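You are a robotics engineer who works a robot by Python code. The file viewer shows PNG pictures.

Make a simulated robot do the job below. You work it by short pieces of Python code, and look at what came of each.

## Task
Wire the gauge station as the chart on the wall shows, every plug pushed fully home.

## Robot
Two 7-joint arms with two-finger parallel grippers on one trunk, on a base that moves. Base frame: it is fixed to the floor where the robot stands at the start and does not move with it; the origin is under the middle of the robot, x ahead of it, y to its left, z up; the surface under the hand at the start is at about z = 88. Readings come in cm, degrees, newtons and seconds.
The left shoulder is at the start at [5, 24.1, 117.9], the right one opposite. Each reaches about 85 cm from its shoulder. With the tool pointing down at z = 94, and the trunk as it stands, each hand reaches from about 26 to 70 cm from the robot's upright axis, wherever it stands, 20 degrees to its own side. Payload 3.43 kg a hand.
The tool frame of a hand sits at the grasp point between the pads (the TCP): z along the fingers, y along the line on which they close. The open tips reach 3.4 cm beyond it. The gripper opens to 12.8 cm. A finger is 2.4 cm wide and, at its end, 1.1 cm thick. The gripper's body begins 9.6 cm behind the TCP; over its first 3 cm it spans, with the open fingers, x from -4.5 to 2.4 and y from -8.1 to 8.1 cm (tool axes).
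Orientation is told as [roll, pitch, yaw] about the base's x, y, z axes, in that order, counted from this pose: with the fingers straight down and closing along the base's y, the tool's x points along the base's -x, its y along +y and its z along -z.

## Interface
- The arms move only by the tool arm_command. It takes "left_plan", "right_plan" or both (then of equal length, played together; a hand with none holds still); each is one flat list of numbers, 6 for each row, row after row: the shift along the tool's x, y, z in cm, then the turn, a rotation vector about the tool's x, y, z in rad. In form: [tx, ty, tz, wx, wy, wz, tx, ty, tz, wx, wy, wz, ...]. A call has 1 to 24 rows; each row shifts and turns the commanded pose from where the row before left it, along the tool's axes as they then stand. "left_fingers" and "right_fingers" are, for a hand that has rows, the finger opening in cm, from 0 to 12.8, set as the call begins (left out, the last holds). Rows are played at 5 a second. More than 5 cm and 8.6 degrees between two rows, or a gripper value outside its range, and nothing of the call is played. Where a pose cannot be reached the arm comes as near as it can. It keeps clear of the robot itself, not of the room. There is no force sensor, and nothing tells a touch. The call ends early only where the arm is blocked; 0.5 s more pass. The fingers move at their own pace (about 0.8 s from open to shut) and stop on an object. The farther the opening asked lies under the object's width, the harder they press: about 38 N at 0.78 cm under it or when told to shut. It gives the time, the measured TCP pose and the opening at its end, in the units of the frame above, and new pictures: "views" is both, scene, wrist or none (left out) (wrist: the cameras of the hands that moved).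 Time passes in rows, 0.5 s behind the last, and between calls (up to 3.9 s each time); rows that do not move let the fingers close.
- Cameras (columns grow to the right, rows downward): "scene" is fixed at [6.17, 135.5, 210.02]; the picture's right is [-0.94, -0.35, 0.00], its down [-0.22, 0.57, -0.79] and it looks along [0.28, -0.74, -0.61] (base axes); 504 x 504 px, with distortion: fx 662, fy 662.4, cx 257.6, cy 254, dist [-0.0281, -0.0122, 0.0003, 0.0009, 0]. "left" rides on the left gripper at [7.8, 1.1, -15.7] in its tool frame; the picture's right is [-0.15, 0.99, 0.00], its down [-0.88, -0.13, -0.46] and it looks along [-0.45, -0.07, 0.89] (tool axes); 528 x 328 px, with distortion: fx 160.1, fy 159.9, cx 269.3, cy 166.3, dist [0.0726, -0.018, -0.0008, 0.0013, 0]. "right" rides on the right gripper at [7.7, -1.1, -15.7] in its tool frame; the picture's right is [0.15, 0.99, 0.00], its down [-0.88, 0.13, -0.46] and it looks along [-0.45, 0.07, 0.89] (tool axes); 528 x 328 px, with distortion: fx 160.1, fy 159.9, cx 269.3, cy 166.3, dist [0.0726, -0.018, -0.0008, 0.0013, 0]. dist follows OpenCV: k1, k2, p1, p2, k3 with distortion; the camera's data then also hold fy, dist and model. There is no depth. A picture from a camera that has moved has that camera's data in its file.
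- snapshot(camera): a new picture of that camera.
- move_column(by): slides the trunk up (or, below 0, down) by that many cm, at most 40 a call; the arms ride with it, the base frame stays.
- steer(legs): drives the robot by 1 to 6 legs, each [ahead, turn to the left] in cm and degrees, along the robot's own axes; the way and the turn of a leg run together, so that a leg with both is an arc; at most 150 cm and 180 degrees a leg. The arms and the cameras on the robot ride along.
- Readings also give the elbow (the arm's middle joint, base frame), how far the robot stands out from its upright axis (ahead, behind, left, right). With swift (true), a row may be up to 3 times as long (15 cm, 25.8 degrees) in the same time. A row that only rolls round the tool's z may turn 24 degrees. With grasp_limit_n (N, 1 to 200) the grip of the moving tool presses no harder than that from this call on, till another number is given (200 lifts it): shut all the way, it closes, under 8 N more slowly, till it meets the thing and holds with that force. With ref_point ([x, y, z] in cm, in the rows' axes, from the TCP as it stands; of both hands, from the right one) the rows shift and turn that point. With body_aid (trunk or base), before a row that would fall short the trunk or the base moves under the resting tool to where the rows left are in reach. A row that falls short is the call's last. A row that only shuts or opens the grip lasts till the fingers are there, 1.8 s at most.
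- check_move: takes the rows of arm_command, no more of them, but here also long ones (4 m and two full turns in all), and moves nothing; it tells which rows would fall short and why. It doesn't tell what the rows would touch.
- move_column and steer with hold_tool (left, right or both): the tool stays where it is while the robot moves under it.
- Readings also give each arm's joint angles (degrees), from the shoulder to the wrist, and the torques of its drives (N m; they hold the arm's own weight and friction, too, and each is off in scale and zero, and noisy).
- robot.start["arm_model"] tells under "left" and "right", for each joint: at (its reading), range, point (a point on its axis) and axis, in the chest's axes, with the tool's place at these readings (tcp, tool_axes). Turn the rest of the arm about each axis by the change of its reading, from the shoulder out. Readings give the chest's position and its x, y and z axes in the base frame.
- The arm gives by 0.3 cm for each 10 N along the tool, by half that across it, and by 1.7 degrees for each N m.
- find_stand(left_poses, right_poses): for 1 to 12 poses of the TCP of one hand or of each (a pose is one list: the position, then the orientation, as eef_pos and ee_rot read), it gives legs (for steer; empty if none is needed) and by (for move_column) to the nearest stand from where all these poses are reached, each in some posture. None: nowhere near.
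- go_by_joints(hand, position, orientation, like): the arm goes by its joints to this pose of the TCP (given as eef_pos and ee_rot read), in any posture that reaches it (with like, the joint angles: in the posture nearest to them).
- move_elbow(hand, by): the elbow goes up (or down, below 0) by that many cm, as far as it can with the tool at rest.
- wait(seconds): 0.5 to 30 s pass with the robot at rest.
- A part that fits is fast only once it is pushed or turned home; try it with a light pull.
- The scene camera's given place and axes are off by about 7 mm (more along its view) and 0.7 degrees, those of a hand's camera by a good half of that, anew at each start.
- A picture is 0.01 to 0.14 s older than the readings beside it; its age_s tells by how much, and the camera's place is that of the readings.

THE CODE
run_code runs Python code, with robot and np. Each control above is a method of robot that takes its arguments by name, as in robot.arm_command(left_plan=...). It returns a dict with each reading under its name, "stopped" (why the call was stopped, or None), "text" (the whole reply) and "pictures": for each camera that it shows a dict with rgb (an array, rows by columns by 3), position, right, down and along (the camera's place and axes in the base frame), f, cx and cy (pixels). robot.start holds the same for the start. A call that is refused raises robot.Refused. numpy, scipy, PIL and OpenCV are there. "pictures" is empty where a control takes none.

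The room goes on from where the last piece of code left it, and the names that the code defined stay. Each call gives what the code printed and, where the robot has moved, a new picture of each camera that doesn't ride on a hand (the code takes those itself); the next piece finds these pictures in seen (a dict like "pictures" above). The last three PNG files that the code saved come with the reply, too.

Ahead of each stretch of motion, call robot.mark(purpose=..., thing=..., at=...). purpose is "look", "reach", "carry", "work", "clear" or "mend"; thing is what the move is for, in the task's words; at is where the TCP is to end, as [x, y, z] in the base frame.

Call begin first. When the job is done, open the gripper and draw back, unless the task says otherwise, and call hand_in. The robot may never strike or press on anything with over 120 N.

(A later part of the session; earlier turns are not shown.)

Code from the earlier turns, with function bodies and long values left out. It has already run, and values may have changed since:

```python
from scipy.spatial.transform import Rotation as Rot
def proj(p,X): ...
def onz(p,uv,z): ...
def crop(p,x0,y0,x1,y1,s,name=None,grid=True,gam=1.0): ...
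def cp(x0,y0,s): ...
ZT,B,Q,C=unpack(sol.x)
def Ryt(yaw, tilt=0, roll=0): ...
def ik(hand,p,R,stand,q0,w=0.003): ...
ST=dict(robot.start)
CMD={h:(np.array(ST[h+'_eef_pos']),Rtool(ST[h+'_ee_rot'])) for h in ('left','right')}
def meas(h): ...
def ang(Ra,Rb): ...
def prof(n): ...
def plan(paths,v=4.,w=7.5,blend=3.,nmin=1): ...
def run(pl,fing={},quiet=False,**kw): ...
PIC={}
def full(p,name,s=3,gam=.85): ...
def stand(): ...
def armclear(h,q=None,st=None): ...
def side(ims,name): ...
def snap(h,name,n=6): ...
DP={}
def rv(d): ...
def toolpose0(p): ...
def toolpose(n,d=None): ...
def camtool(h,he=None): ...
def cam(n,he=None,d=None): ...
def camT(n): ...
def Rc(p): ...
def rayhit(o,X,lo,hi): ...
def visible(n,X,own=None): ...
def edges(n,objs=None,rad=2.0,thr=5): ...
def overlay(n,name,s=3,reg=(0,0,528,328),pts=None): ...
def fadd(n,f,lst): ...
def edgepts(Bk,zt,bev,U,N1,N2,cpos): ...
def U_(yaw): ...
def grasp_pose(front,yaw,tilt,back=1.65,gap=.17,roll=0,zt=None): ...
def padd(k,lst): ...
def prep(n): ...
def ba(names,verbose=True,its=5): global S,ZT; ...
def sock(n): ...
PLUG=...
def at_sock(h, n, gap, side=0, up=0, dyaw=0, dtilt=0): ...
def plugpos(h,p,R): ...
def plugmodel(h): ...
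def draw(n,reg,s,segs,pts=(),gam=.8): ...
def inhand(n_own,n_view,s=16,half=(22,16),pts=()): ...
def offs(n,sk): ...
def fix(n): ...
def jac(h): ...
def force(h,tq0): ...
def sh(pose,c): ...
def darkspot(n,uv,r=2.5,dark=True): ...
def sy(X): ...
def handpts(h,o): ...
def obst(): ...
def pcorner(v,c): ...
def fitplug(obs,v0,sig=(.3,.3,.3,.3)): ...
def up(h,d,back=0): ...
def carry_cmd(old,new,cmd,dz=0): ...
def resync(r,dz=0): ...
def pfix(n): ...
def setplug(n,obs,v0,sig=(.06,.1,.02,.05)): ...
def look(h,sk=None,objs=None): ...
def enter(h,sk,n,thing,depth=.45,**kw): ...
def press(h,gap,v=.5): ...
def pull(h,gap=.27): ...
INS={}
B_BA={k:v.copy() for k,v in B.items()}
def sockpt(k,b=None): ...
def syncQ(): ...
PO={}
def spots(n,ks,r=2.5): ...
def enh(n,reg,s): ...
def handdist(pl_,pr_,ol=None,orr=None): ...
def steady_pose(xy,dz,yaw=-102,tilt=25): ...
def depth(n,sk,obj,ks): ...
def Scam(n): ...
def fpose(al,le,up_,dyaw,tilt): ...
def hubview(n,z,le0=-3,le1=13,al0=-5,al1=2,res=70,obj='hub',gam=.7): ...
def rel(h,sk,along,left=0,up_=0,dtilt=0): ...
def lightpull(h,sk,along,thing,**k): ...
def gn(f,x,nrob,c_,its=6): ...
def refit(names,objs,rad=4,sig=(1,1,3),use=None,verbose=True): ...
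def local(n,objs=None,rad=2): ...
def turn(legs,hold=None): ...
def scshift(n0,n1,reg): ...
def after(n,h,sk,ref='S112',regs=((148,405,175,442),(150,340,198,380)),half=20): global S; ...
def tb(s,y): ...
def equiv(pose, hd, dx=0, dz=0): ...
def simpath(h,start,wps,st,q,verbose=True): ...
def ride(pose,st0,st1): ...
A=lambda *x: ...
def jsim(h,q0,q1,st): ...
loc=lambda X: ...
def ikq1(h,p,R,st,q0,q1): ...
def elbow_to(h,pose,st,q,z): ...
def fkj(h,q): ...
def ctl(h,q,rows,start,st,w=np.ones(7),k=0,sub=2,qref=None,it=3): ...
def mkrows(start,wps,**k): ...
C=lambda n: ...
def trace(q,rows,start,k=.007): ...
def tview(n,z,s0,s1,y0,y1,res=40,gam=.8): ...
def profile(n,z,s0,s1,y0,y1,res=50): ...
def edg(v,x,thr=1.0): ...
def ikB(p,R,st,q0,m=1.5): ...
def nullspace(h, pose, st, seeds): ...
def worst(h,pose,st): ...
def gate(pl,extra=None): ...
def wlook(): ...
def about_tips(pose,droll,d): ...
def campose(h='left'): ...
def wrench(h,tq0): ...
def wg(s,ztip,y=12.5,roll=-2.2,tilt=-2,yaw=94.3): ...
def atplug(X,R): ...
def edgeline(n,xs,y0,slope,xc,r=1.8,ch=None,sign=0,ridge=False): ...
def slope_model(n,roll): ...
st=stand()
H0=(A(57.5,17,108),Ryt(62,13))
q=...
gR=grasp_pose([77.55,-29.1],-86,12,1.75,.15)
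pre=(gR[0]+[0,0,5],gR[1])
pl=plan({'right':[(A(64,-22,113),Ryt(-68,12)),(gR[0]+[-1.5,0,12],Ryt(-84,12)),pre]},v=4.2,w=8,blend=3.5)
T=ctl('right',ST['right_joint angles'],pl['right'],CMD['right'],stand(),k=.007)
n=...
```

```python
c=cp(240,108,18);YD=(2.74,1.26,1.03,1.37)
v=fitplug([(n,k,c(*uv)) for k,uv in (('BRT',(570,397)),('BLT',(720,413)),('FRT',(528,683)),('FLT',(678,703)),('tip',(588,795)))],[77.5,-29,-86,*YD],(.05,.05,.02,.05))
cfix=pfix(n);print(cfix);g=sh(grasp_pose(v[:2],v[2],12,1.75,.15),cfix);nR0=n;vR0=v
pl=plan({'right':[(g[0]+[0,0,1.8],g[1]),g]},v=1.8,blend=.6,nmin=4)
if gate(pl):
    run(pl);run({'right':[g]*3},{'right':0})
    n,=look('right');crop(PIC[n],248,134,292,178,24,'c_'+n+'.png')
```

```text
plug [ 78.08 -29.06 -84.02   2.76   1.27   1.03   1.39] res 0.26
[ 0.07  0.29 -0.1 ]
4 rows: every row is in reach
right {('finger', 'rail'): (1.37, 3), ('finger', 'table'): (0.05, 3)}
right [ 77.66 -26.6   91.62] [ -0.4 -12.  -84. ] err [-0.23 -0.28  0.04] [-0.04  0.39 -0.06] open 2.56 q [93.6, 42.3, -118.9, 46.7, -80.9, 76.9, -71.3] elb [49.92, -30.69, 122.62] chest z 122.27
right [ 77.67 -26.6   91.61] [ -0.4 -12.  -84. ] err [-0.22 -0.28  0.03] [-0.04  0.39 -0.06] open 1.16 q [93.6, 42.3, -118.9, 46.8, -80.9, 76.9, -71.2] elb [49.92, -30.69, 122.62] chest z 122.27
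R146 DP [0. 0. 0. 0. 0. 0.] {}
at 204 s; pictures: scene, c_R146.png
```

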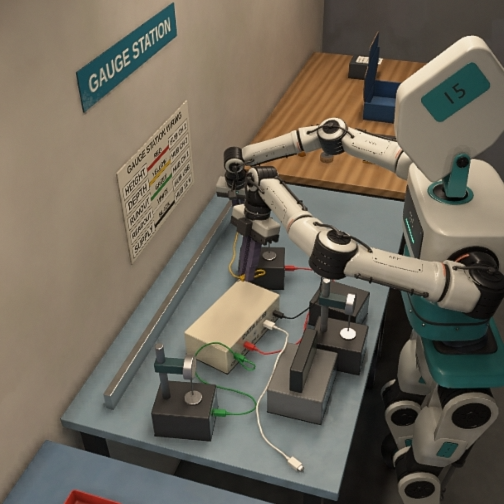

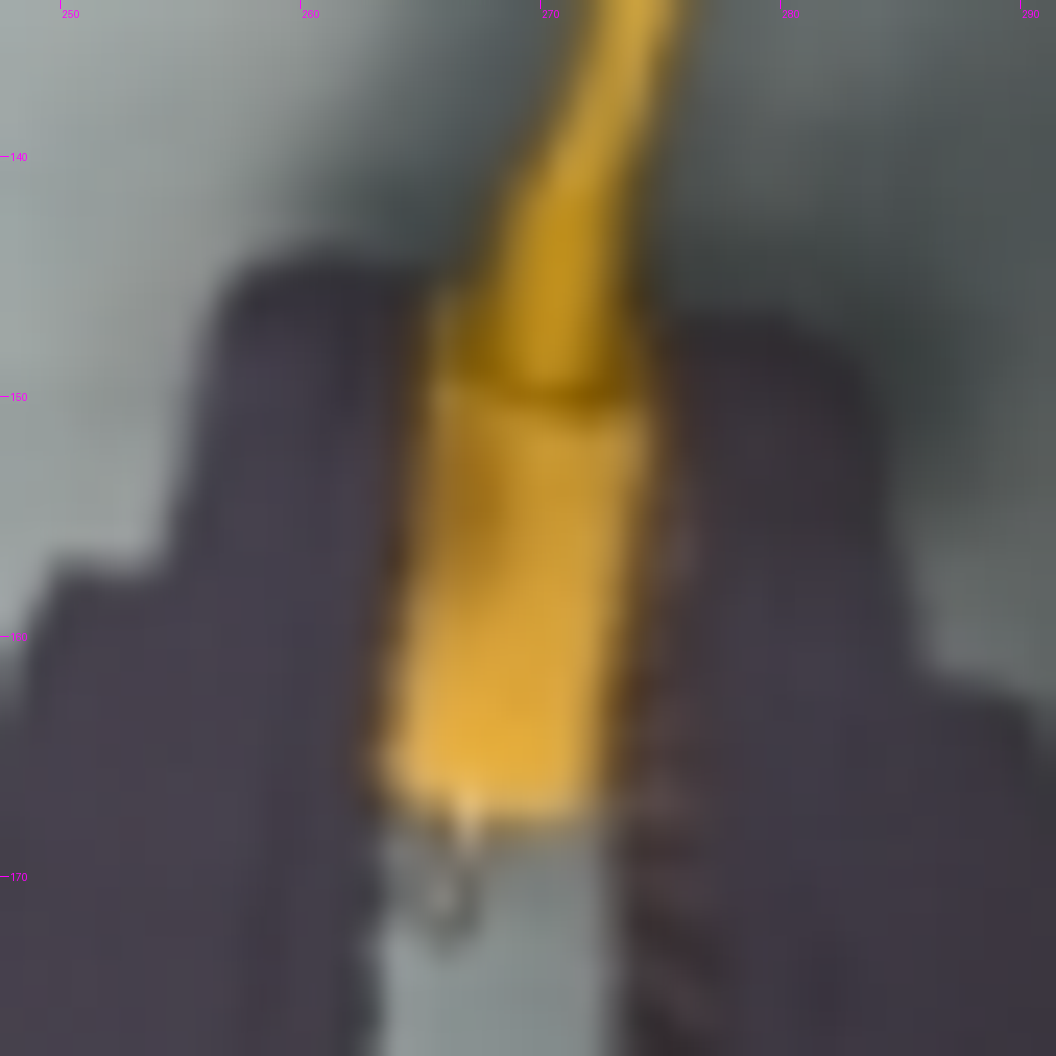

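```python
c=cp(248,134,24)
v=setplug(n,[(k,c(*uv)) for k,uv in (('BRT',(425,398)),('BLT',(655,428)),('FRT',(375,805)),('FLT',(597,838)),('tip',(443,950)))],[78.0,-29.1,-84,*YD],(.06,.1,.02,.05));print(PLUG['right'])
def plan2(keys,v=4.,w=7.5,sm=.45):
    # keys: list of (left pose, right pose), passed together
    K=[(CMD['left'],CMD['right'])]+keys;Pn={'left':[],'right':[]};cost=[]
    for (a,b) in zip(K[:-1],K[1:]):
        c_=max(max(np.linalg.norm(a[i][0]-b[i][0])/v,ang(a[i][1],b[i][1])/w) for i in (0,1));m=max(2,int(c_*20))
        for i,h in enumerate(('left','right')):
            rv_=Rot.from_matrix(a[i][1].T@b[i][1]).as_rotvec()
            Pn[h]+=[(a[i][0]+(b[i][0]-a[i][0])*t,a[i][1]@Rot.from_rotvec(rv_*t).as_matrix()) for t in np.arange(m)/m]
    out={};N=len(Pn['left'])+1;n_=1
    while prof(n_)[1]<(N-1)/20: n_+=1
    for i,h in enumerate(('left','right')):
        L=Pn[h]+[K[-1][i]];Ps=np.array([x[0] for x in L]);Rs=Rot.from_matrix(np.array([x[1] for x in L]));o=[]
        for t in prof(n_)[0]:
            j=int(round(t*(N-1)));m=min(int(sm*40),j,N-1-j);o.append((Ps[j-m:j+m+1].mean(0),Rs[j-m:j+m+1].mean().as_matrix()))
        out[h]=o
    return out
def rear(h,pose): return pose[0]+pose[1]@(PLUG[h]['F']+[2.65,0,-.55])
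C3=at_sock('left','CH3',2.6);l0,r0=CMD['left'],CMD['right']
keys=[((A(58,18,113),Ryt(60,17)),(r0[0]+[-.3,1.5,12],Ryt(-80,17))),
      ((A(57,22.5,128),Ryt(48,32)),(A(75,-23,128),Ryt(-66,32))),
      ((A(52,23.5,126),Ryt(24,25)),(A(51,-22,127),Ryt(-52,22))),
      ((C3[0]+[.5,0,10],Ryt(-8,13)),(A(45.5,-13,117),Ryt(-38,14))),
      ((C3[0]+[0,0,4],C3[1]),(A(45,-10,114),Ryt(-35,12)))]
pl=plan2(keys,v=4.3,w=7.5);gate(pl)
for l,r_ in zip(pl['left'],pl['right']):
    a,b=rear('left',l),rear('right',r_);d=np.linalg.norm(a-b);t=(a[1]+2.1)/(a[1]-b[1]);X=a+t*(b-a);sag=np.sqrt(3*d*max(0,56-d)/8)*4*t*(1-t)
    print(round(d,1),'at post y: x %.0f z %.0f'%(X[0],X[2]-sag),end=' | ')
for h in pl:
    T=ctl(h,ST[h+'_joint angles'],pl[h],CMD[h],stand(),k=.007);print('\n',h,T[-1],[armclear(h,t_[0]) for t_ in T[::4]])
print(min(handdist(l,r_) for l,r_ in zip(pl['left'],pl['right'])))
```

```text
plug [ 77.99 -29.06 -83.45   2.77   1.25   1.03   1.4 ] res 0.49
F [-1.86  0.07  3.58] tilt 11.94514296964223 yaw in hand 0.6434369653614471
{'F': array([-1.86,  0.  ,  3.58]), 'tilt': np.float64(11.94514296964223), 'roll': 0, 'pin': np.float64(1.3969031080691625), 'dims': (np.float64(2.7737686147497986), np.float64(1.2473827845290466), np.float64(1.0291189520117334))}
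22 rows: every row is in reach
left {}
right {('finger', 'table'): (1.76, 0)}
49.6 at post y: x 67 z 88 | 49.0 at post y: x 67 z 90 | 48.4 at post y: x 67 z 92 | 48.3 at post y: x 67 z 95 | 48.5 at post y: x 67 z 98 | 48.8 at post y: x 67 z 102 | 49.1 at post y: x 67 z 106 | 49.6 at post y: x 67 z 110 | 49.8 at post y: x 67 z 113 | 49.3 at post y: x 65 z 114 | 48.2 at post y: x 62 z 113 | 47.3 at post y: x 60 z 112 | 46.6 at post y: x 57 z 111 | 46.2 at post y: x 54 z 111 | 45.5 at post y: x 52 z 110 | 44.0 at post y: x 51 z 107 | 42.3 at post y: x 50 z 103 | 40.8 at post y: x 49 z 101 | 39.5 at post y: x 47 z 98 | 38.3 at post y: x 47 z 97 | 37.3 at post y: x 46 z 96 | 36.9 at post y: x 46 z 96 | 
 left (array([ 83.71,  29.95, -82.74, 103.76,  77.63, -86.16,  41.43]), array([ 24.07,  46.86, 119.47])) [{}, {}, {}, {}, {}, {}]

 right (array([ 142.42,   50.24, -112.94,  131.25,  -62.74,   92.28,  -51.26]), array([ 41.21, -37.22, 138.63])) [{}, {}, {}, {}, {}, {}]
19.1
at 204 s; pictures: scene
```

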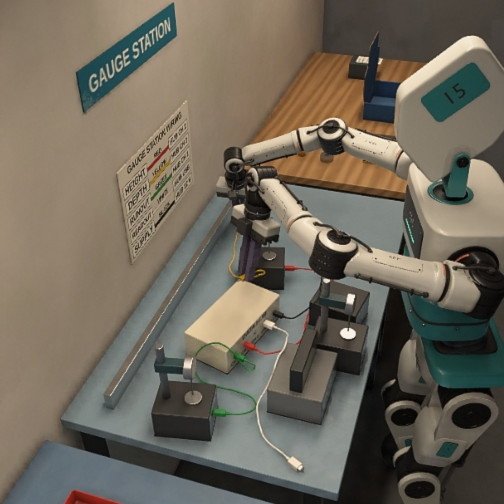

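```python
keys=[((A(58,18.5,115),Ryt(60,19)),(r0[0]+[-.3,1.5,14],Ryt(-80,19))),
      ((A(57,23.5,132),Ryt(46,38)),(A(74.5,-23,132),Ryt(-64,38))),
      ((A(52,24.5,130),Ryt(24,29)),(A(51,-23,131),Ryt(-52,27))),
      ((C3[0]+[.5,0,10],Ryt(-8,13)),(A(45.5,-14,118),Ryt(-38,14))),
      ((C3[0]+[0,0,4],C3[1]),(A(45,-11,114),Ryt(-35,12)))]
pl=plan2(keys,v=4.5,w=8)
print([round(float(np.linalg.norm(rear('left',l)-rear('right',r_))),1) for l,r_ in zip(pl['left'],pl['right'])])
if gate(pl) and len(pl['left'])<=24:
    robot.mark(purpose='carry',thing='yellow lead to HUB CH3',at=list(map(float,at_sock('left','CH3',0)[0])))
    run(pl);print(armclear('left'),armclear('right'))
    nr,=look('right');full(PIC[nr],'a_'+nr+'.png',2)
    n,s_,t_=look('left','CH3');full(PIC[n],'a_'+n+'.png')
```

```text
[49.7, 49.3, 49.0, 48.8, 49.1, 49.4, 49.9, 50.3, 50.8, 51.0, 50.2, 49.4, 48.8, 48.4, 48.0, 46.9, 45.1, 43.6, 42.1, 40.8, 39.6, 38.4, 37.8]
23 rows: every row is in reach
left {}
right {('finger', 'table'): (1.85, 0)}
left [48.83 23.48 99.19] [  0.1 -11.9 -10.4] err [ 0.01 -0.05  0.19] [0.14 0.22 0.35] open 1.18 q [92.2, 29.9, -92.9, 103.4, 83.3, -79.1, 42.9] elb [24.16, 47.03, 123.5] chest z 122.35
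right [ 44.66 -11.23 114.05] [  0.  -11.7 -35.2] err [-0.34 -0.23  0.05] [ 0.17  0.25 -0.2 ] open 1.17 q [146.5, 52.1, -116.9, 132.7, -62.0, 91.4, -53.0] elb [40.04, -38.55, 138.86] chest z 122.35
{} {}
R147 DP [ 0.12  0.05  0.01 -0.01  0.01  0.21] {'sup': (30, 0.23), 'hub': (89, 0.34), 'hei': (17, 0.61)}
L148 DP [ 0.   -0.   -0.03  0.02 -0.05 -0.08] {'sup': (27, 0.13), 'dep': (24, 0.29), 'rd': (18, 0.28), 'hub': (42, 0.39), 'run': (51, 0.18), 'disp': (4, 0.28)}
L148 CH3 shoulder (along,left,up) [-2.59 -0.06  4.16] tip [-1.22 -0.06  4.15] est-cmd [ 0.01 -0.06  0.16]
at 209 s; pictures: scene, a_R147.png, a_L148.png
```

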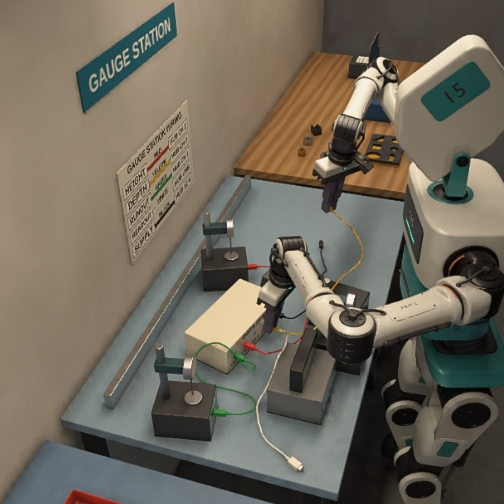

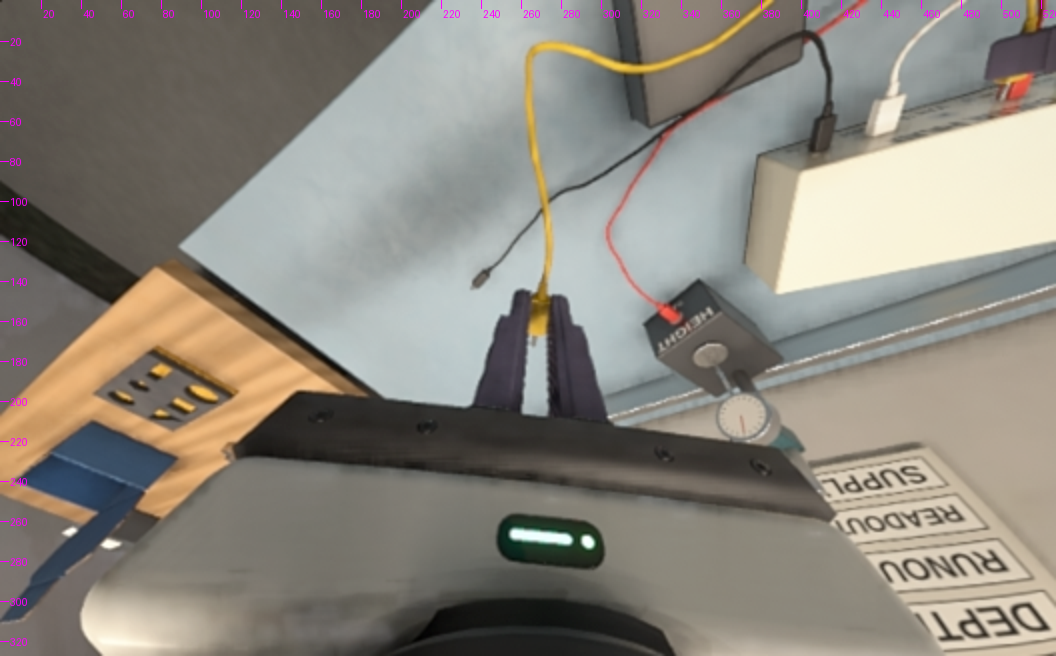

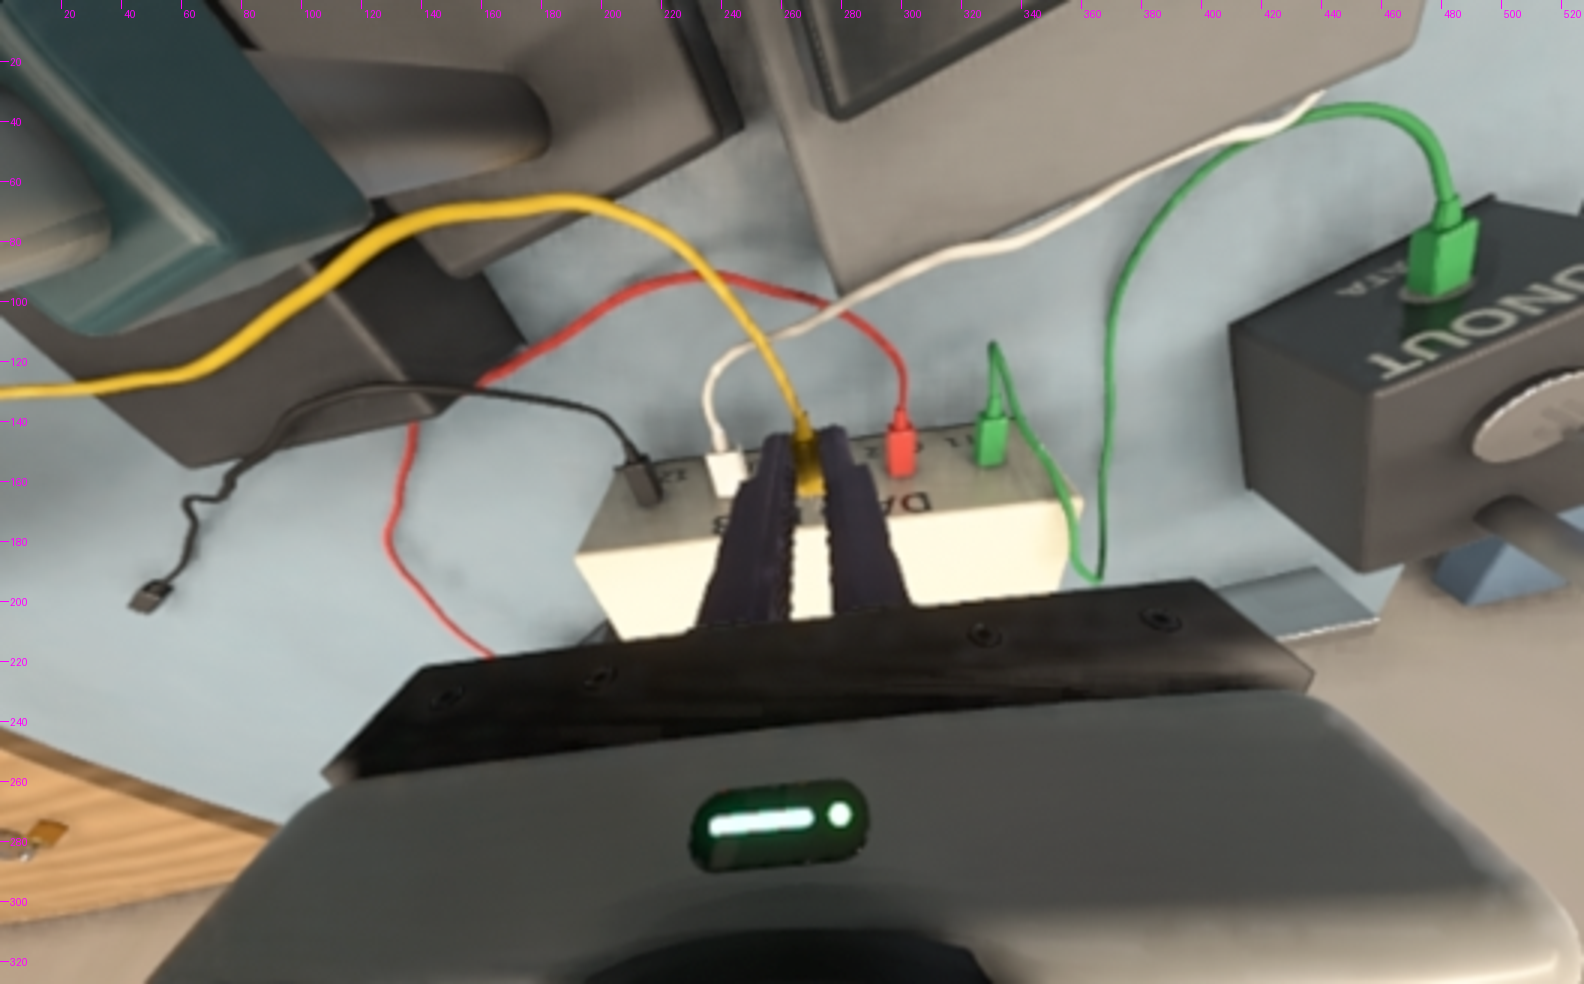

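```python
snap('scene','S148',16);side([crop(PIC['S133'],180,195,330,320,5,gam=.8),crop(PIC['S148'],180,195,330,320,5,gam=.8)],'s_148.png')
crop(PIC['R147'],290,120,430,250,9,'b_R147.png',gam=.8)
print(B_BA['hei'],B['hei'])
```

```text
[55.64 -5.31 18.3  12.87  9.75  7.85] [55.64 -5.31 18.3  12.87  9.75  7.85]
at 209 s; pictures: s_148.png, b_R147.png
```

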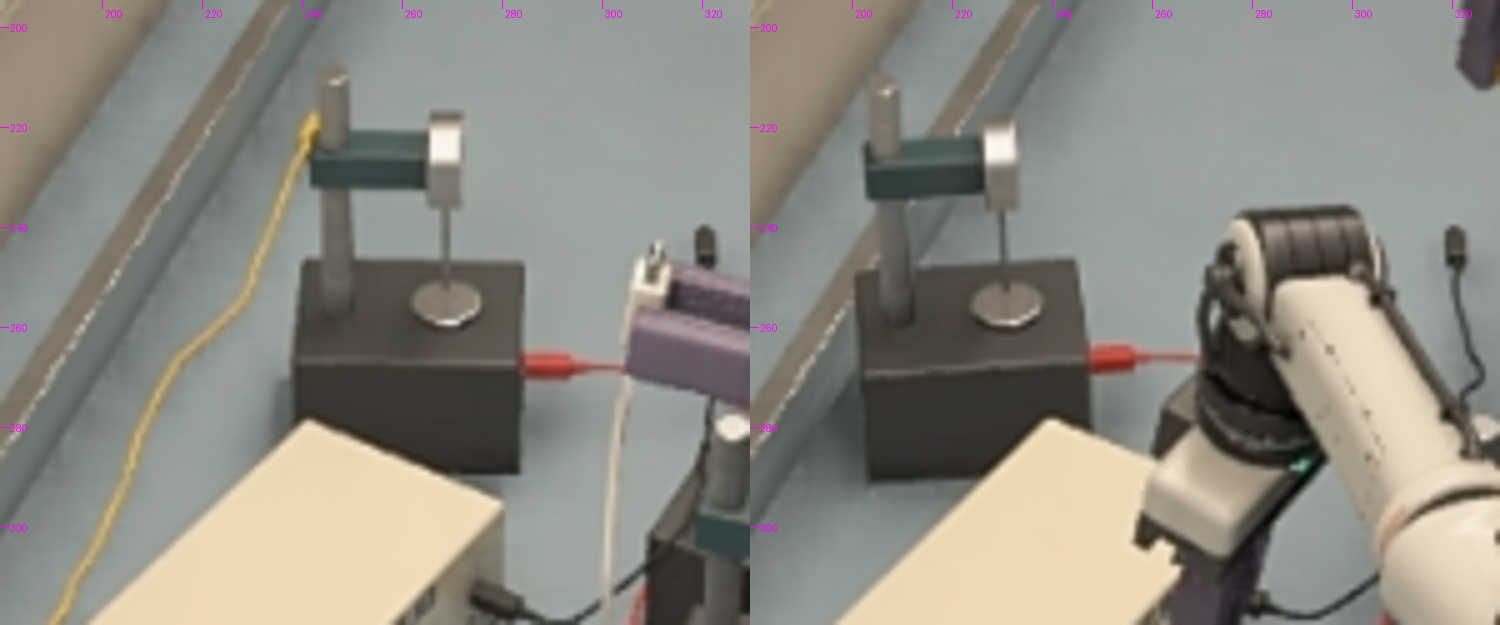

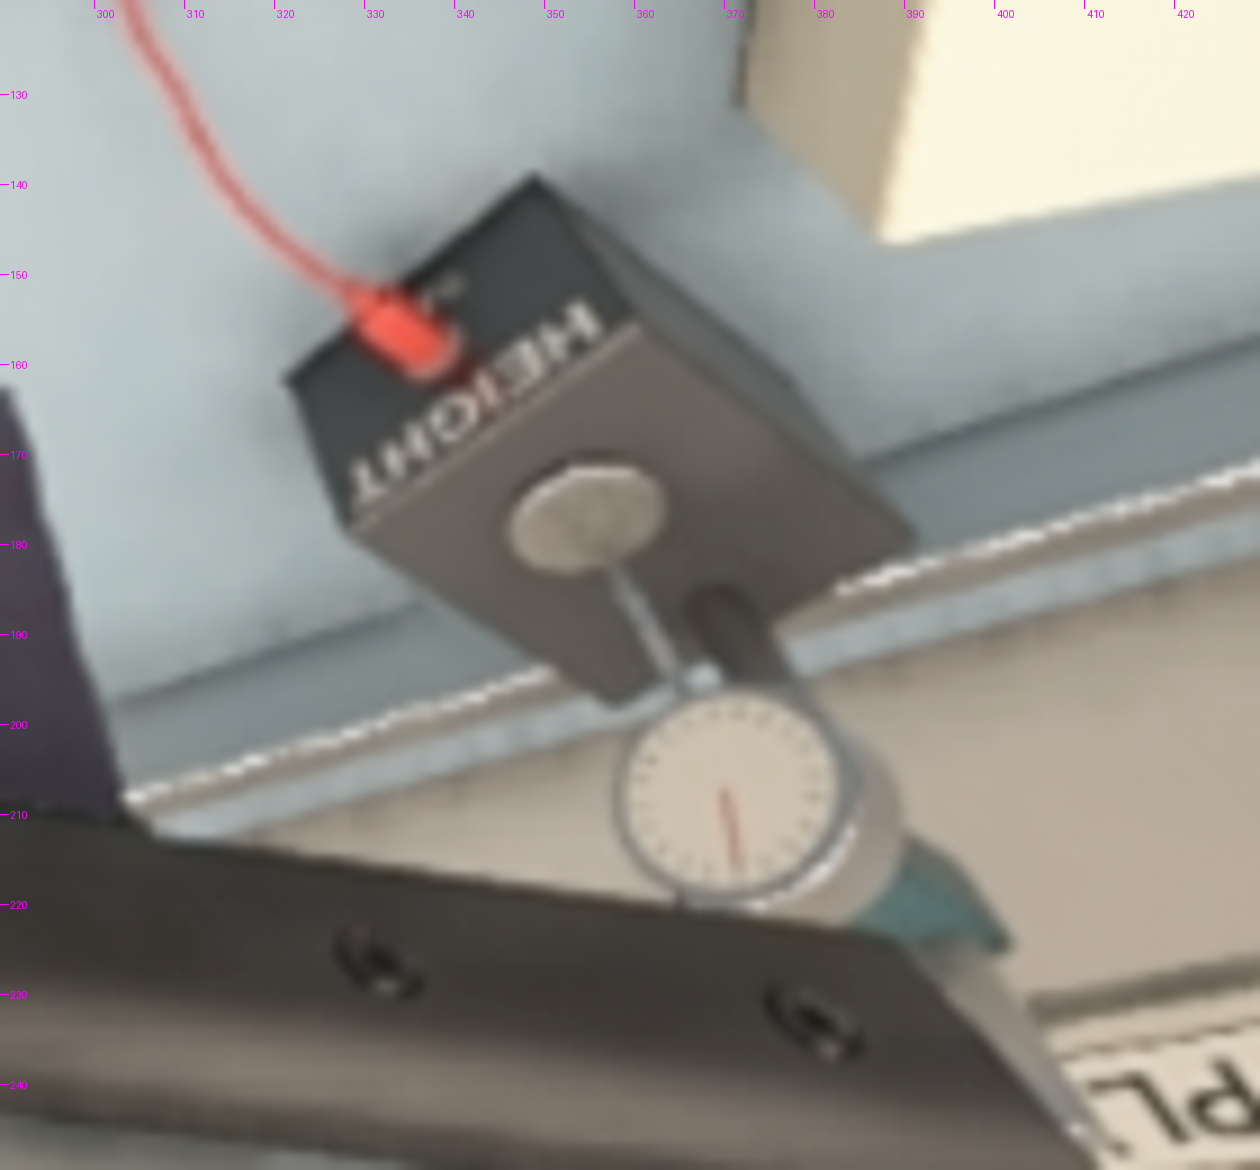

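```python
HEI0=B_BA['hei'].copy();c=cp(290,120,9);q=cam('R147')
fl,fr=onz(q,A(*c(535,173)),88),onz(q,A(*c(285,380)),88);tl_,tr_=onz(q,A(*c(640,322)),95.85),onz(q,A(*c(338,530)),95.85);print(fl,fr,tl_,tr_)
d=(fl-fr+tl_-tr_);B['hei'][:3]=[*((fl+fr+tl_+tr_)/4)[:2],np.degrees(np.arctan2(d[1],d[0]))-90];syncQ();print(B['hei'])
DP['R147']=np.zeros(6);refit(['R147'],['hei'],3);overlay('R147','o_R147.png',6,(290,20,528,230))
print('hub',scshift('SL141','S148',(182,300,240,378)),'dep',scshift('S133','S148',(335,340,372,378)),'run',scshift('S133','S148',(148,405,200,442)))
print('left plug',scshift('L142','L148',(262,150,277,164)),scshift('L143','L148',(262,150,277,164)))
snap('left','L148',16);snap('right','R147',16)
side([crop(PIC[k],254,136,284,178,12,gam=.8) for k in ('L141','L148','R146','R147')],'e_L148.png')
hubview('L148',92.5,-11,12,-5,2,60).save('h_L148.png')
```

```text
[63.86  2.56 88.  ] [68.41 -6.24 88.  ] [63.95  2.55 95.85] [68.1  -6.26 95.85]
[66.08 -1.85 26.26 12.87  9.75  7.85]
hei [65.84 -1.86 26.63] moved [10.2   3.45  8.33]
R147 DP [ 0.13  0.06 -0.01 -0.03  0.03  0.19] {'sup': (33, 0.28), 'hub': (89, 0.33), 'hei': (69, 0.45)}
hub (array([-0.03, -0.09]), 0.968) dep (array([0.5 , 0.16]), 0.479) run (array([0.01, 0.  ]), 1.0)
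left plug (array([ 0.64, 12.16]), 0.889) (array([0.54, 8.24]), 0.85)
at 209 s; pictures: o_R147.png, e_L148.png, h_L148.png
```

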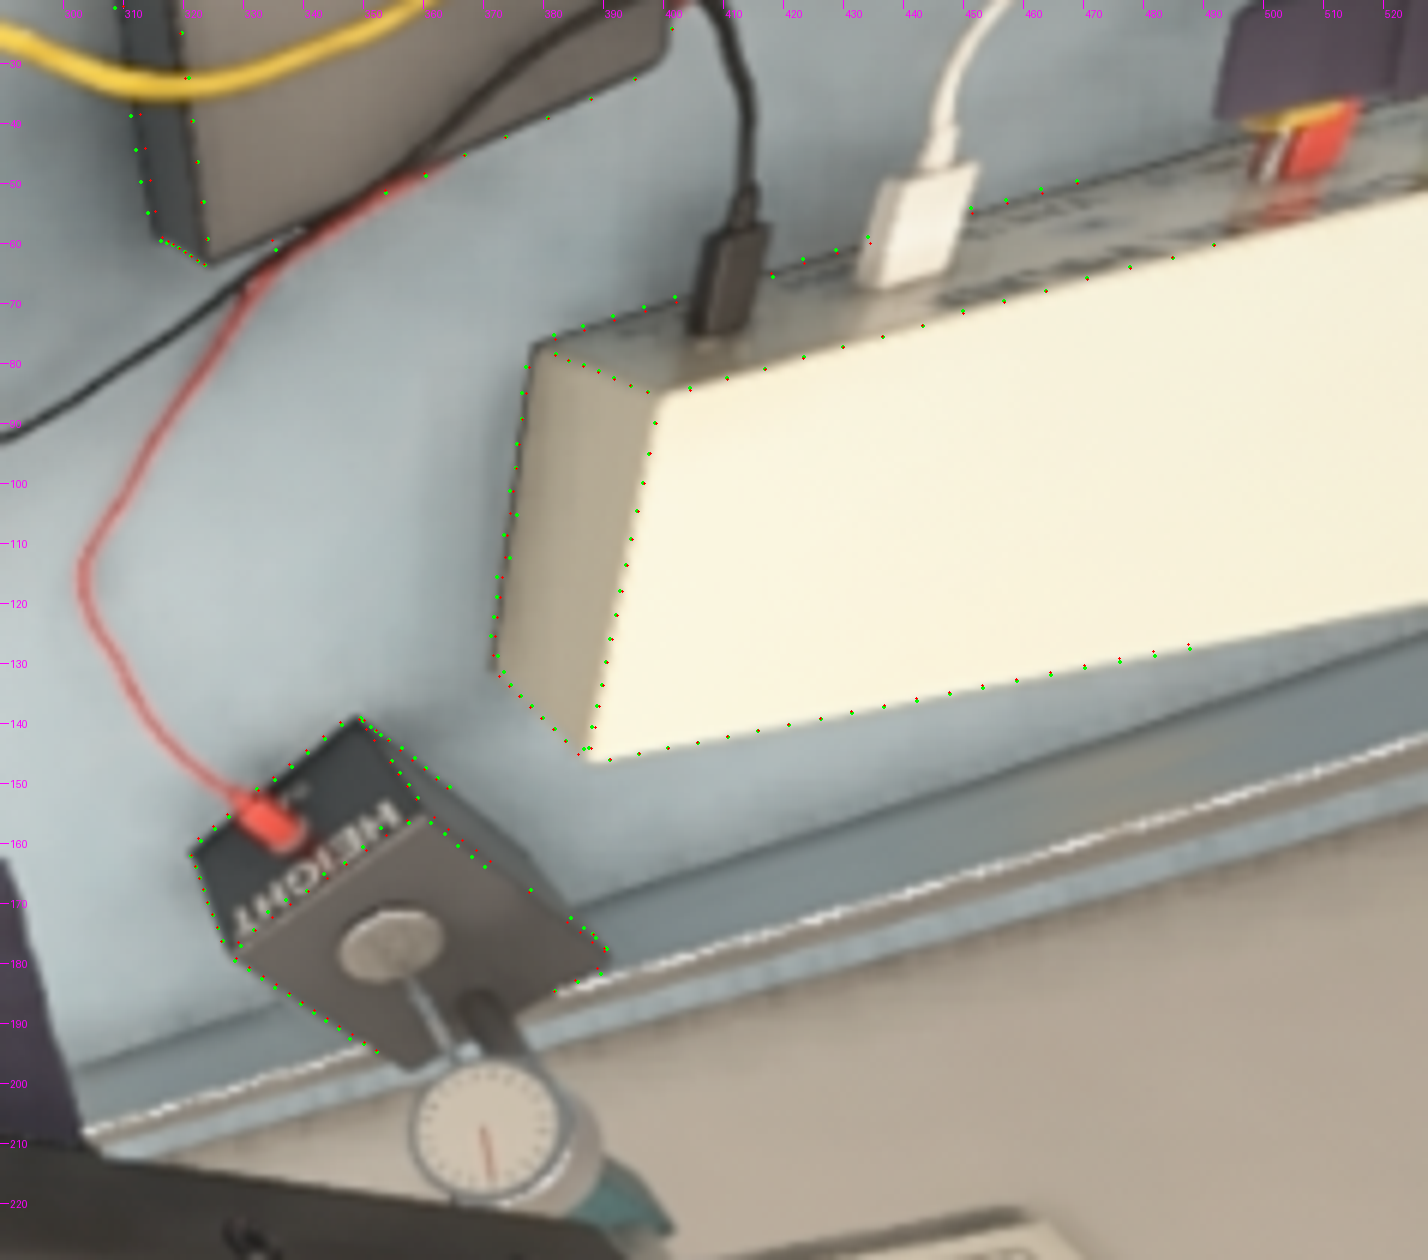

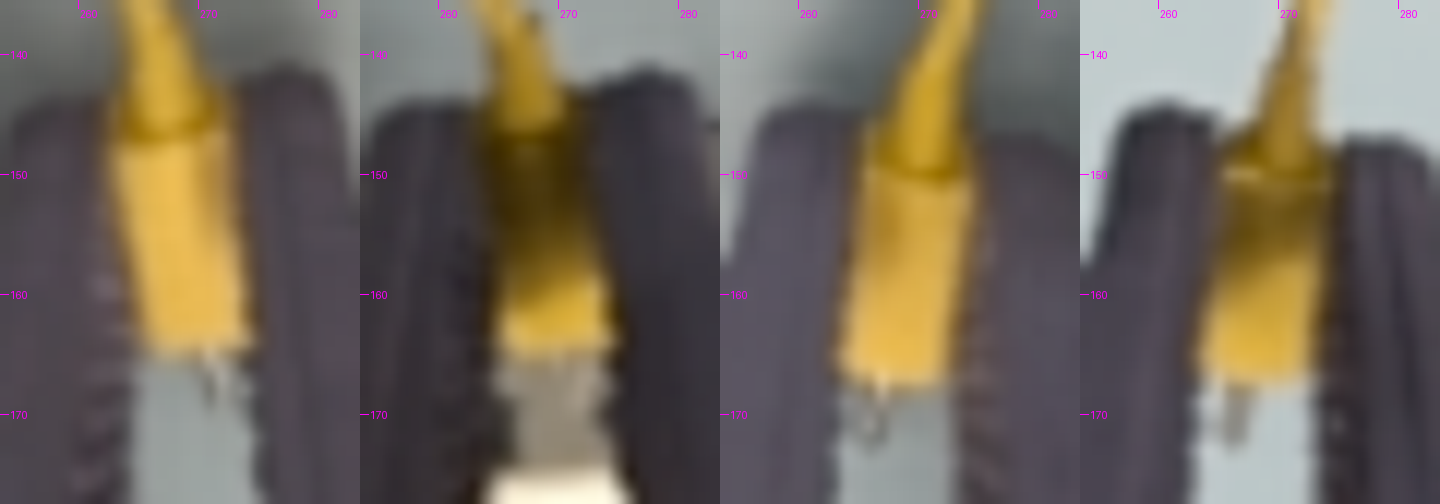

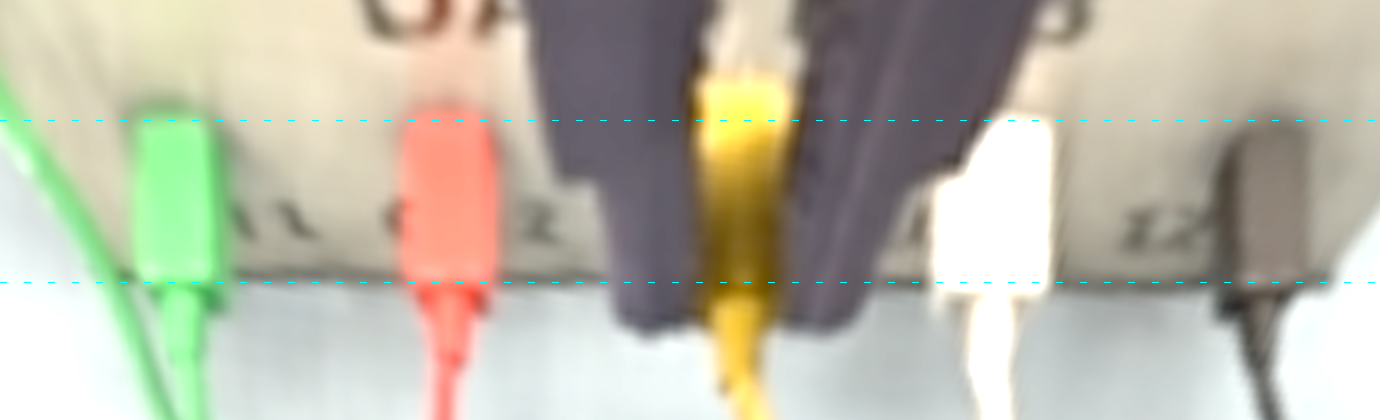

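```python
refit(['L148','R147'],['hub'],2);offs('L148','CH3');n='L148'
c_=fix(n);C3=sh(at_sock('left','CH3',2.3),c_)
pl=plan({'left':[(C3[0]+[-.2,0,2],C3[1]),C3]},v=1.8,blend=1,nmin=3)
if gate(pl):
    run(pl);print(armclear('left'))
    n,s_,t_=look('left','CH3');snap('left',n,16);spots(n,['CH3'],2.5);refit([n],['hub'],1.5);offs(n,'CH3')
    side([enh(n,(250,136,292,190),16),inhand(n,n,16,(21,27),[Q['CH3']])],'d_'+n+'.png')
    snap('right','R'+n,12);local('R'+n);snap('scene','S'+n,16);S=Scam('S'+n)
    side([inhand(n,'S'+n,14,(22,22),[Q['CH3']]),inhand(n,'R'+n,14,(22,22),[Q['CH3']])],'c_'+n+'.png')
```

```text
hub [ 53.81  22.55 -11.1 ] moved [ 0.97 -0.47  2.82]
L148 DP [ 0.   -0.   -0.02  0.02 -0.07 -0.09] {'sup': (27, 0.13), 'dep': (24, 0.28), 'rd': (18, 0.3), 'hub': (45, 0.31), 'run': (51, 0.2), 'disp': (4, 0.29)}
R147 DP [ 0.11  0.05 -0.01 -0.01  0.04  0.12] {'sup': (34, 0.27), 'hub': (89, 0.22), 'hei': (66, 0.39)}
L148 CH3 shoulder (along,left,up) [-2.65 -0.08  4.16] tip [-1.28 -0.06  4.16] est-cmd [ 0.01 -0.07  0.16]
4 rows: every row is in reach
left {}
left [49.   23.47 95.04] [  0.1 -11.8 -10.9] err [-0.18 -0.08  0.2 ] [0.16 0.31 0.22] open 1.18 q [87.8, 29.4, -95.1, 102.1, 78.8, -75.5, 42.4] elb [24.69, 46.39, 121.18] chest z 122.35
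{}
L149 DP [ 0.05  0.06  0.04 -0.05 -0.06 -0.13] {'sup': (24, 0.28), 'dep': (36, 0.08), 'rd': (17, 0.56), 'hub': (26, 0.43), 'run': (44, 0.22), 'disp': (2, 0.83)}
L149 CH3 shoulder (along,left,up) [-2.47  0.03  0.07] tip [-1.1   0.03  0.06] est-cmd [-0.15 -0.04  0.23]
CH3 [272.74 175.56] [ 3.4  -0.61]
hub [ 53.87  23.06 -12.83] moved [1.03 0.03 1.09]
L149 DP [ 0.05  0.07  0.03 -0.06 -0.06 -0.13] {'sup': (24, 0.25), 'dep': (34, 0.12), 'rd': (18, 0.59), 'hub': (17, 0.69), 'run': (44, 0.21), 'disp': (2, 0.98)}
L149 CH3 shoulder (along,left,up) [-2.41 -0.54  0.06] tip [-1.04 -0.5   0.06] est-cmd [-0.15 -0.04  0.23]
RL149 DP [ 0.04  0.06  0.01  0.02 -0.    0.3 ] {'sup': (30, 0.29), 'hub': (70, 0.83), 'hei': (70, 0.39)}
at 211 s; pictures: scene, d_L149.png, c_L149.png
```

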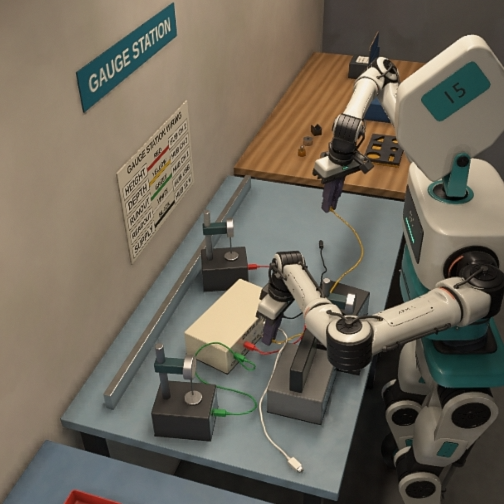

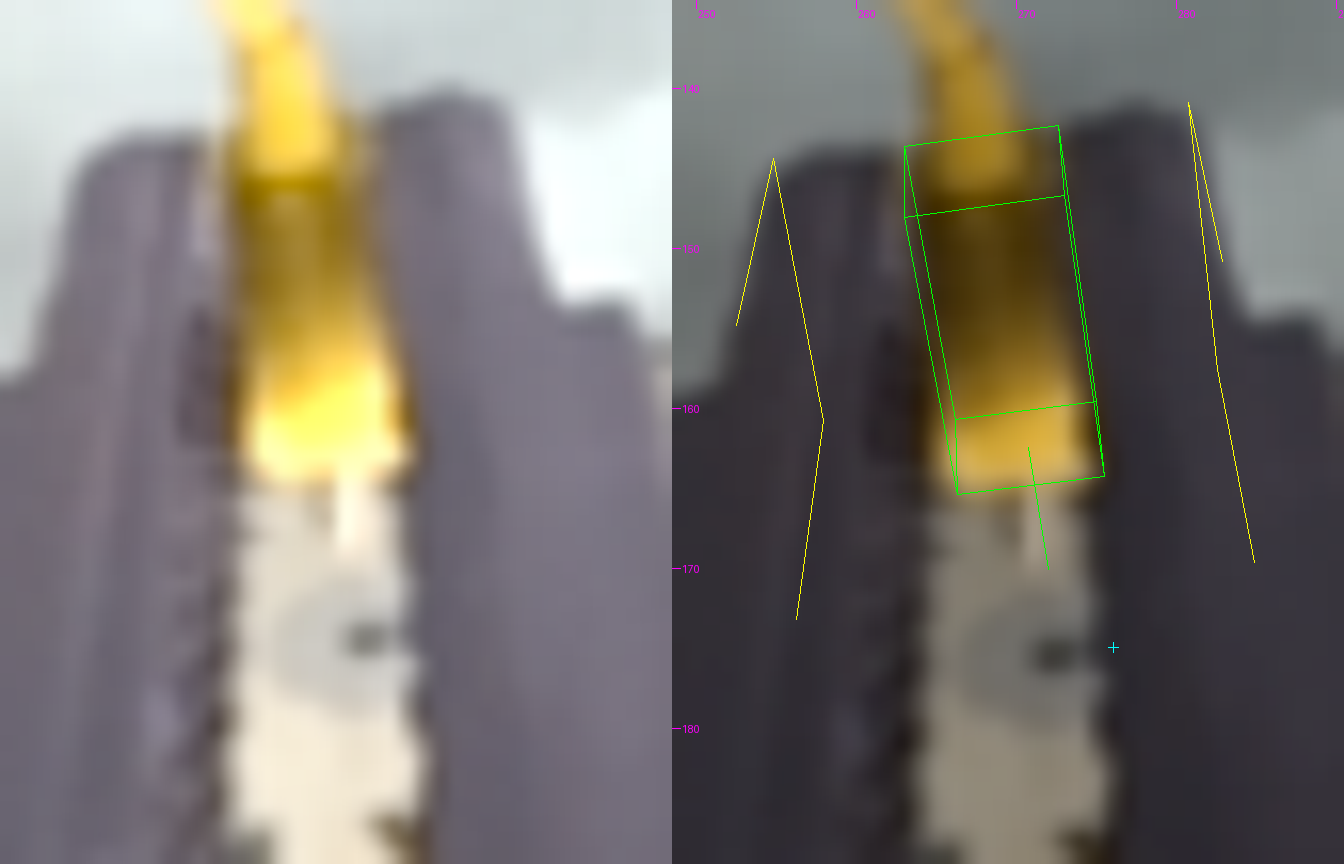

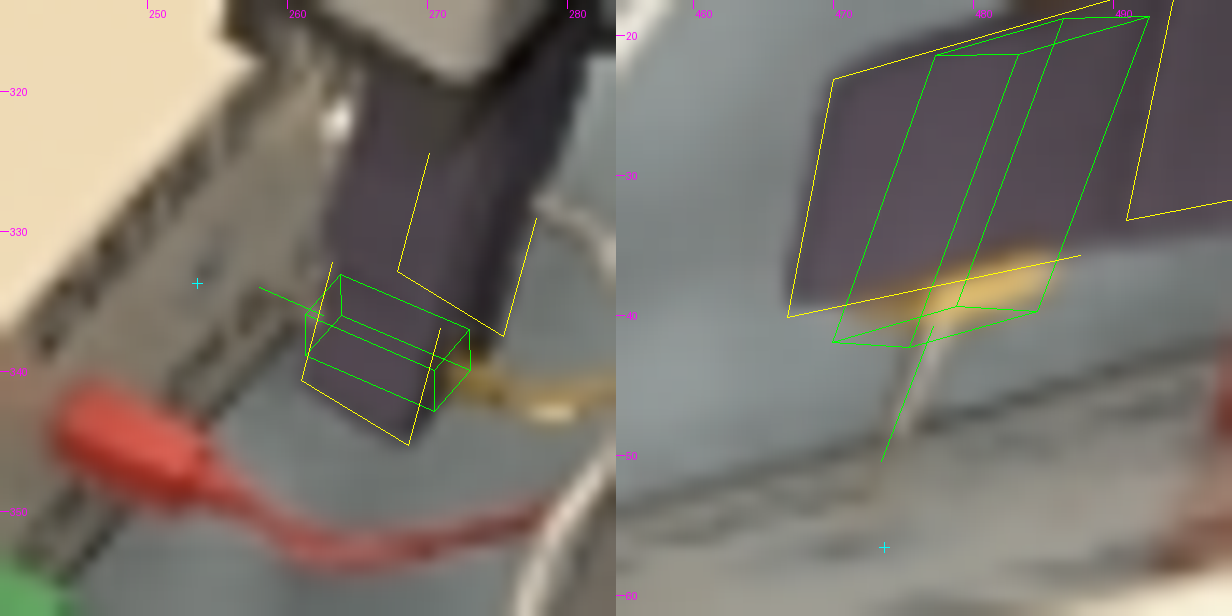

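```python
PO[n]={'CH3':A(272.4,175.4)};B['hub'][:3]=[53.81,22.55,-11.1];syncQ()
refit([n,'L148','R147'],['hub'],1.5);s_,t_=offs(n,'CH3');print(proj(cam(n),Q['CH3']))
if abs(t_[1])<.15 and abs(t_[2])<.15:
    snap('scene','S149',12)
    n,Fz,tip=enter('left','CH3',n,'yellow plug into HUB CH3',depth=.5)
    side([enh(n,(250,136,292,190),16),inhand(n,n,16,(21,27),[Q['CH3']])],'d_'+n+'.png')
```

```text
hub [ 53.81  22.53 -11.04] moved [ 0.97 -0.49  2.88]
L149 DP [ 0.05  0.08  0.05 -0.1  -0.07 -0.15] {'sup': (24, 0.25), 'dep': (36, 0.12), 'rd': (17, 0.57), 'hub': (26, 0.55), 'run': (44, 0.23), 'disp': (2, 0.96)}
L148 DP [ 0.   -0.01 -0.02  0.02 -0.07 -0.09] {'sup': (27, 0.15), 'dep': (24, 0.28), 'rd': (18, 0.3), 'hub': (45, 0.28), 'run': (51, 0.2), 'disp': (4, 0.28)}
R147 DP [ 0.11  0.05 -0.02 -0.02  0.04  0.11] {'sup': (32, 0.26), 'hub': (89, 0.22), 'hei': (66, 0.39)}
L149 CH3 shoulder (along,left,up) [-2.47  0.06  0.08] tip [-1.1   0.06  0.07] est-cmd [-0.15 -0.03  0.24]
[[272.51 175.53]]
left [50.54 23.17 94.98] [  0.2 -11.8 -10.8] err [-0.2  -0.01  0.22] [0.26 0.3  0.28] open 1.18 q [88.0, 26.9, -95.5, 98.2, 79.5, -75.0, 41.2] elb [25.29, 45.47, 121.46] chest z 122.5
force [ 1.74 -2.87  1.46] 2.2565025874829585
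L150 DP [-0.05  0.02 -0.02  0.01 -0.03 -0.19] {'sup': (26, 0.17), 'dep': (27, 0.26), 'rd': (19, 0.24), 'hub': (24, 0.55), 'run': (43, 0.22)}
L150 CH3 shoulder (along,left,up) [-0.99 -0.02  0.04] tip [ 0.38 -0.02  0.03] est-cmd [-0.27 -0.05  0.28]
at 212 s; pictures: scene, d_L150.png
```

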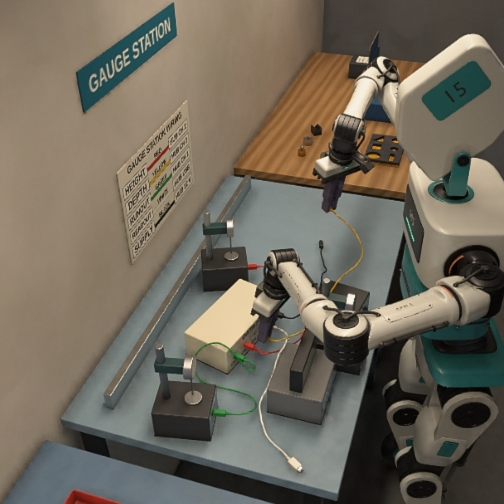

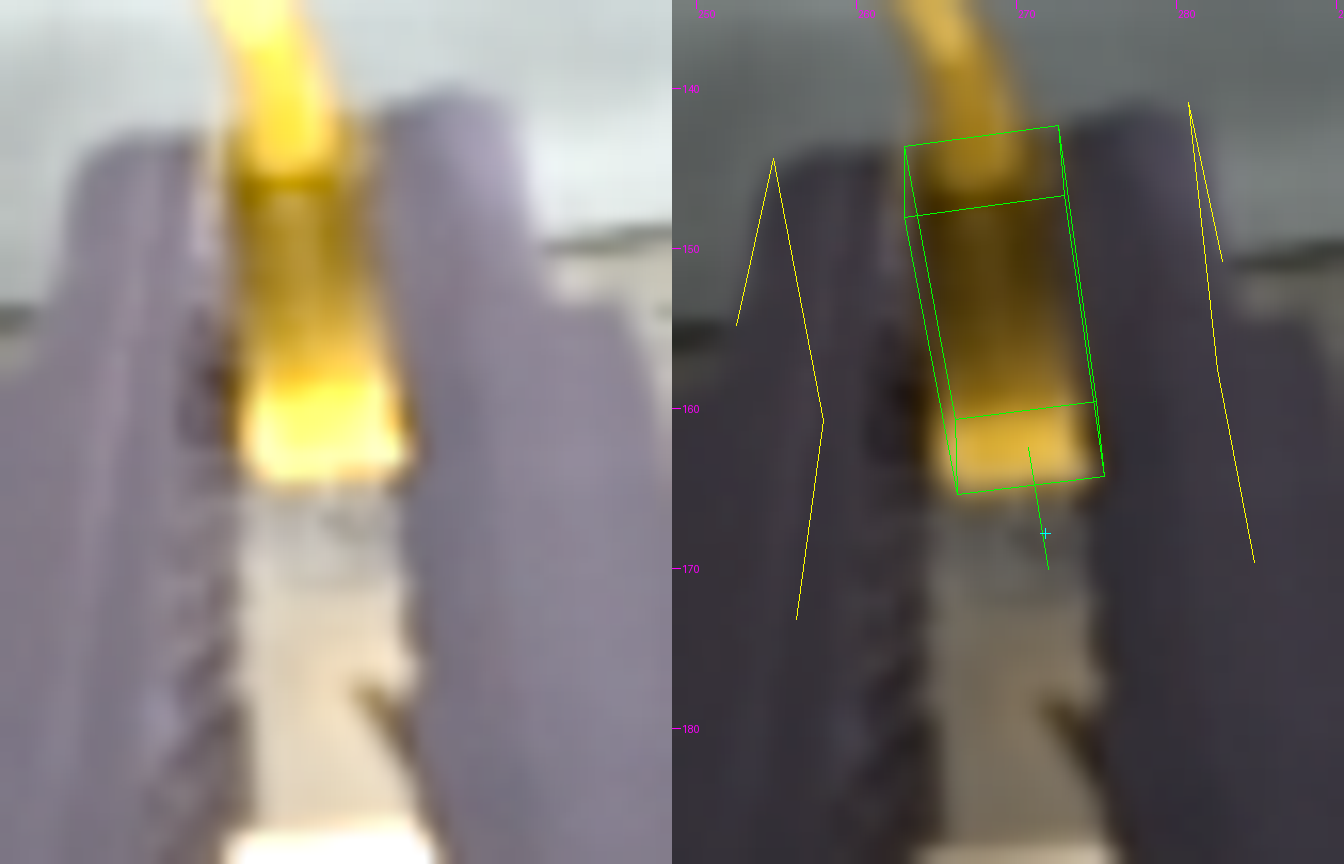

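```python
import inspect
sk,c_,kw,thing=INS['left'];INS['left']=(sk,c_,dict(up=-.1,dtilt=1.),thing)
robot.mark(purpose='work',thing='yellow plug into HUB CH3',at=list(map(float,sh(at_sock('left','CH3',0),c_)[0])))
n,F,s_=press('left',-.8)
snap('scene','S'+n,8)
side([hubview(n,92.5,-11,12,-5,2,60)],'hv_'+n+'.png')
print(scshift('S149','S'+n,(148,405,175,442)),scshift('S149','S'+n,(150,340,198,380)))
```

```text
left [51.58 22.89 95.04] [  0.3 -11.9 -11. ] err [-0.74  0.02  0.42] [0.52 1.16 0.1 ] open 1.18 q [87.7, 25.2, -95.2, 95.4, 79.4, -75.0, 39.8] elb [25.92, 45.06, 121.55] chest z 122.52
force [16.76 -5.68 -0.68] 17.541034052361134
L151 DP [-0.08 -0.06 -0.01  0.02 -0.04 -0.07] {'sup': (22, 0.29), 'dep': (20, 0.15), 'rd': (18, 0.46), 'hub': (49, 0.29), 'run': (42, 0.26)}
L151 CH3 shoulder (along,left,up) [ 0.04 -0.09  0.03] tip [ 1.41 -0.09  0.03] est-cmd [-0.91 -0.12  0.37]
(array([-0.  , -0.03]), 1.0) (array([-0.  ,  0.01]), 1.0)
at 213 s; pictures: scene, hv_L151.png
```

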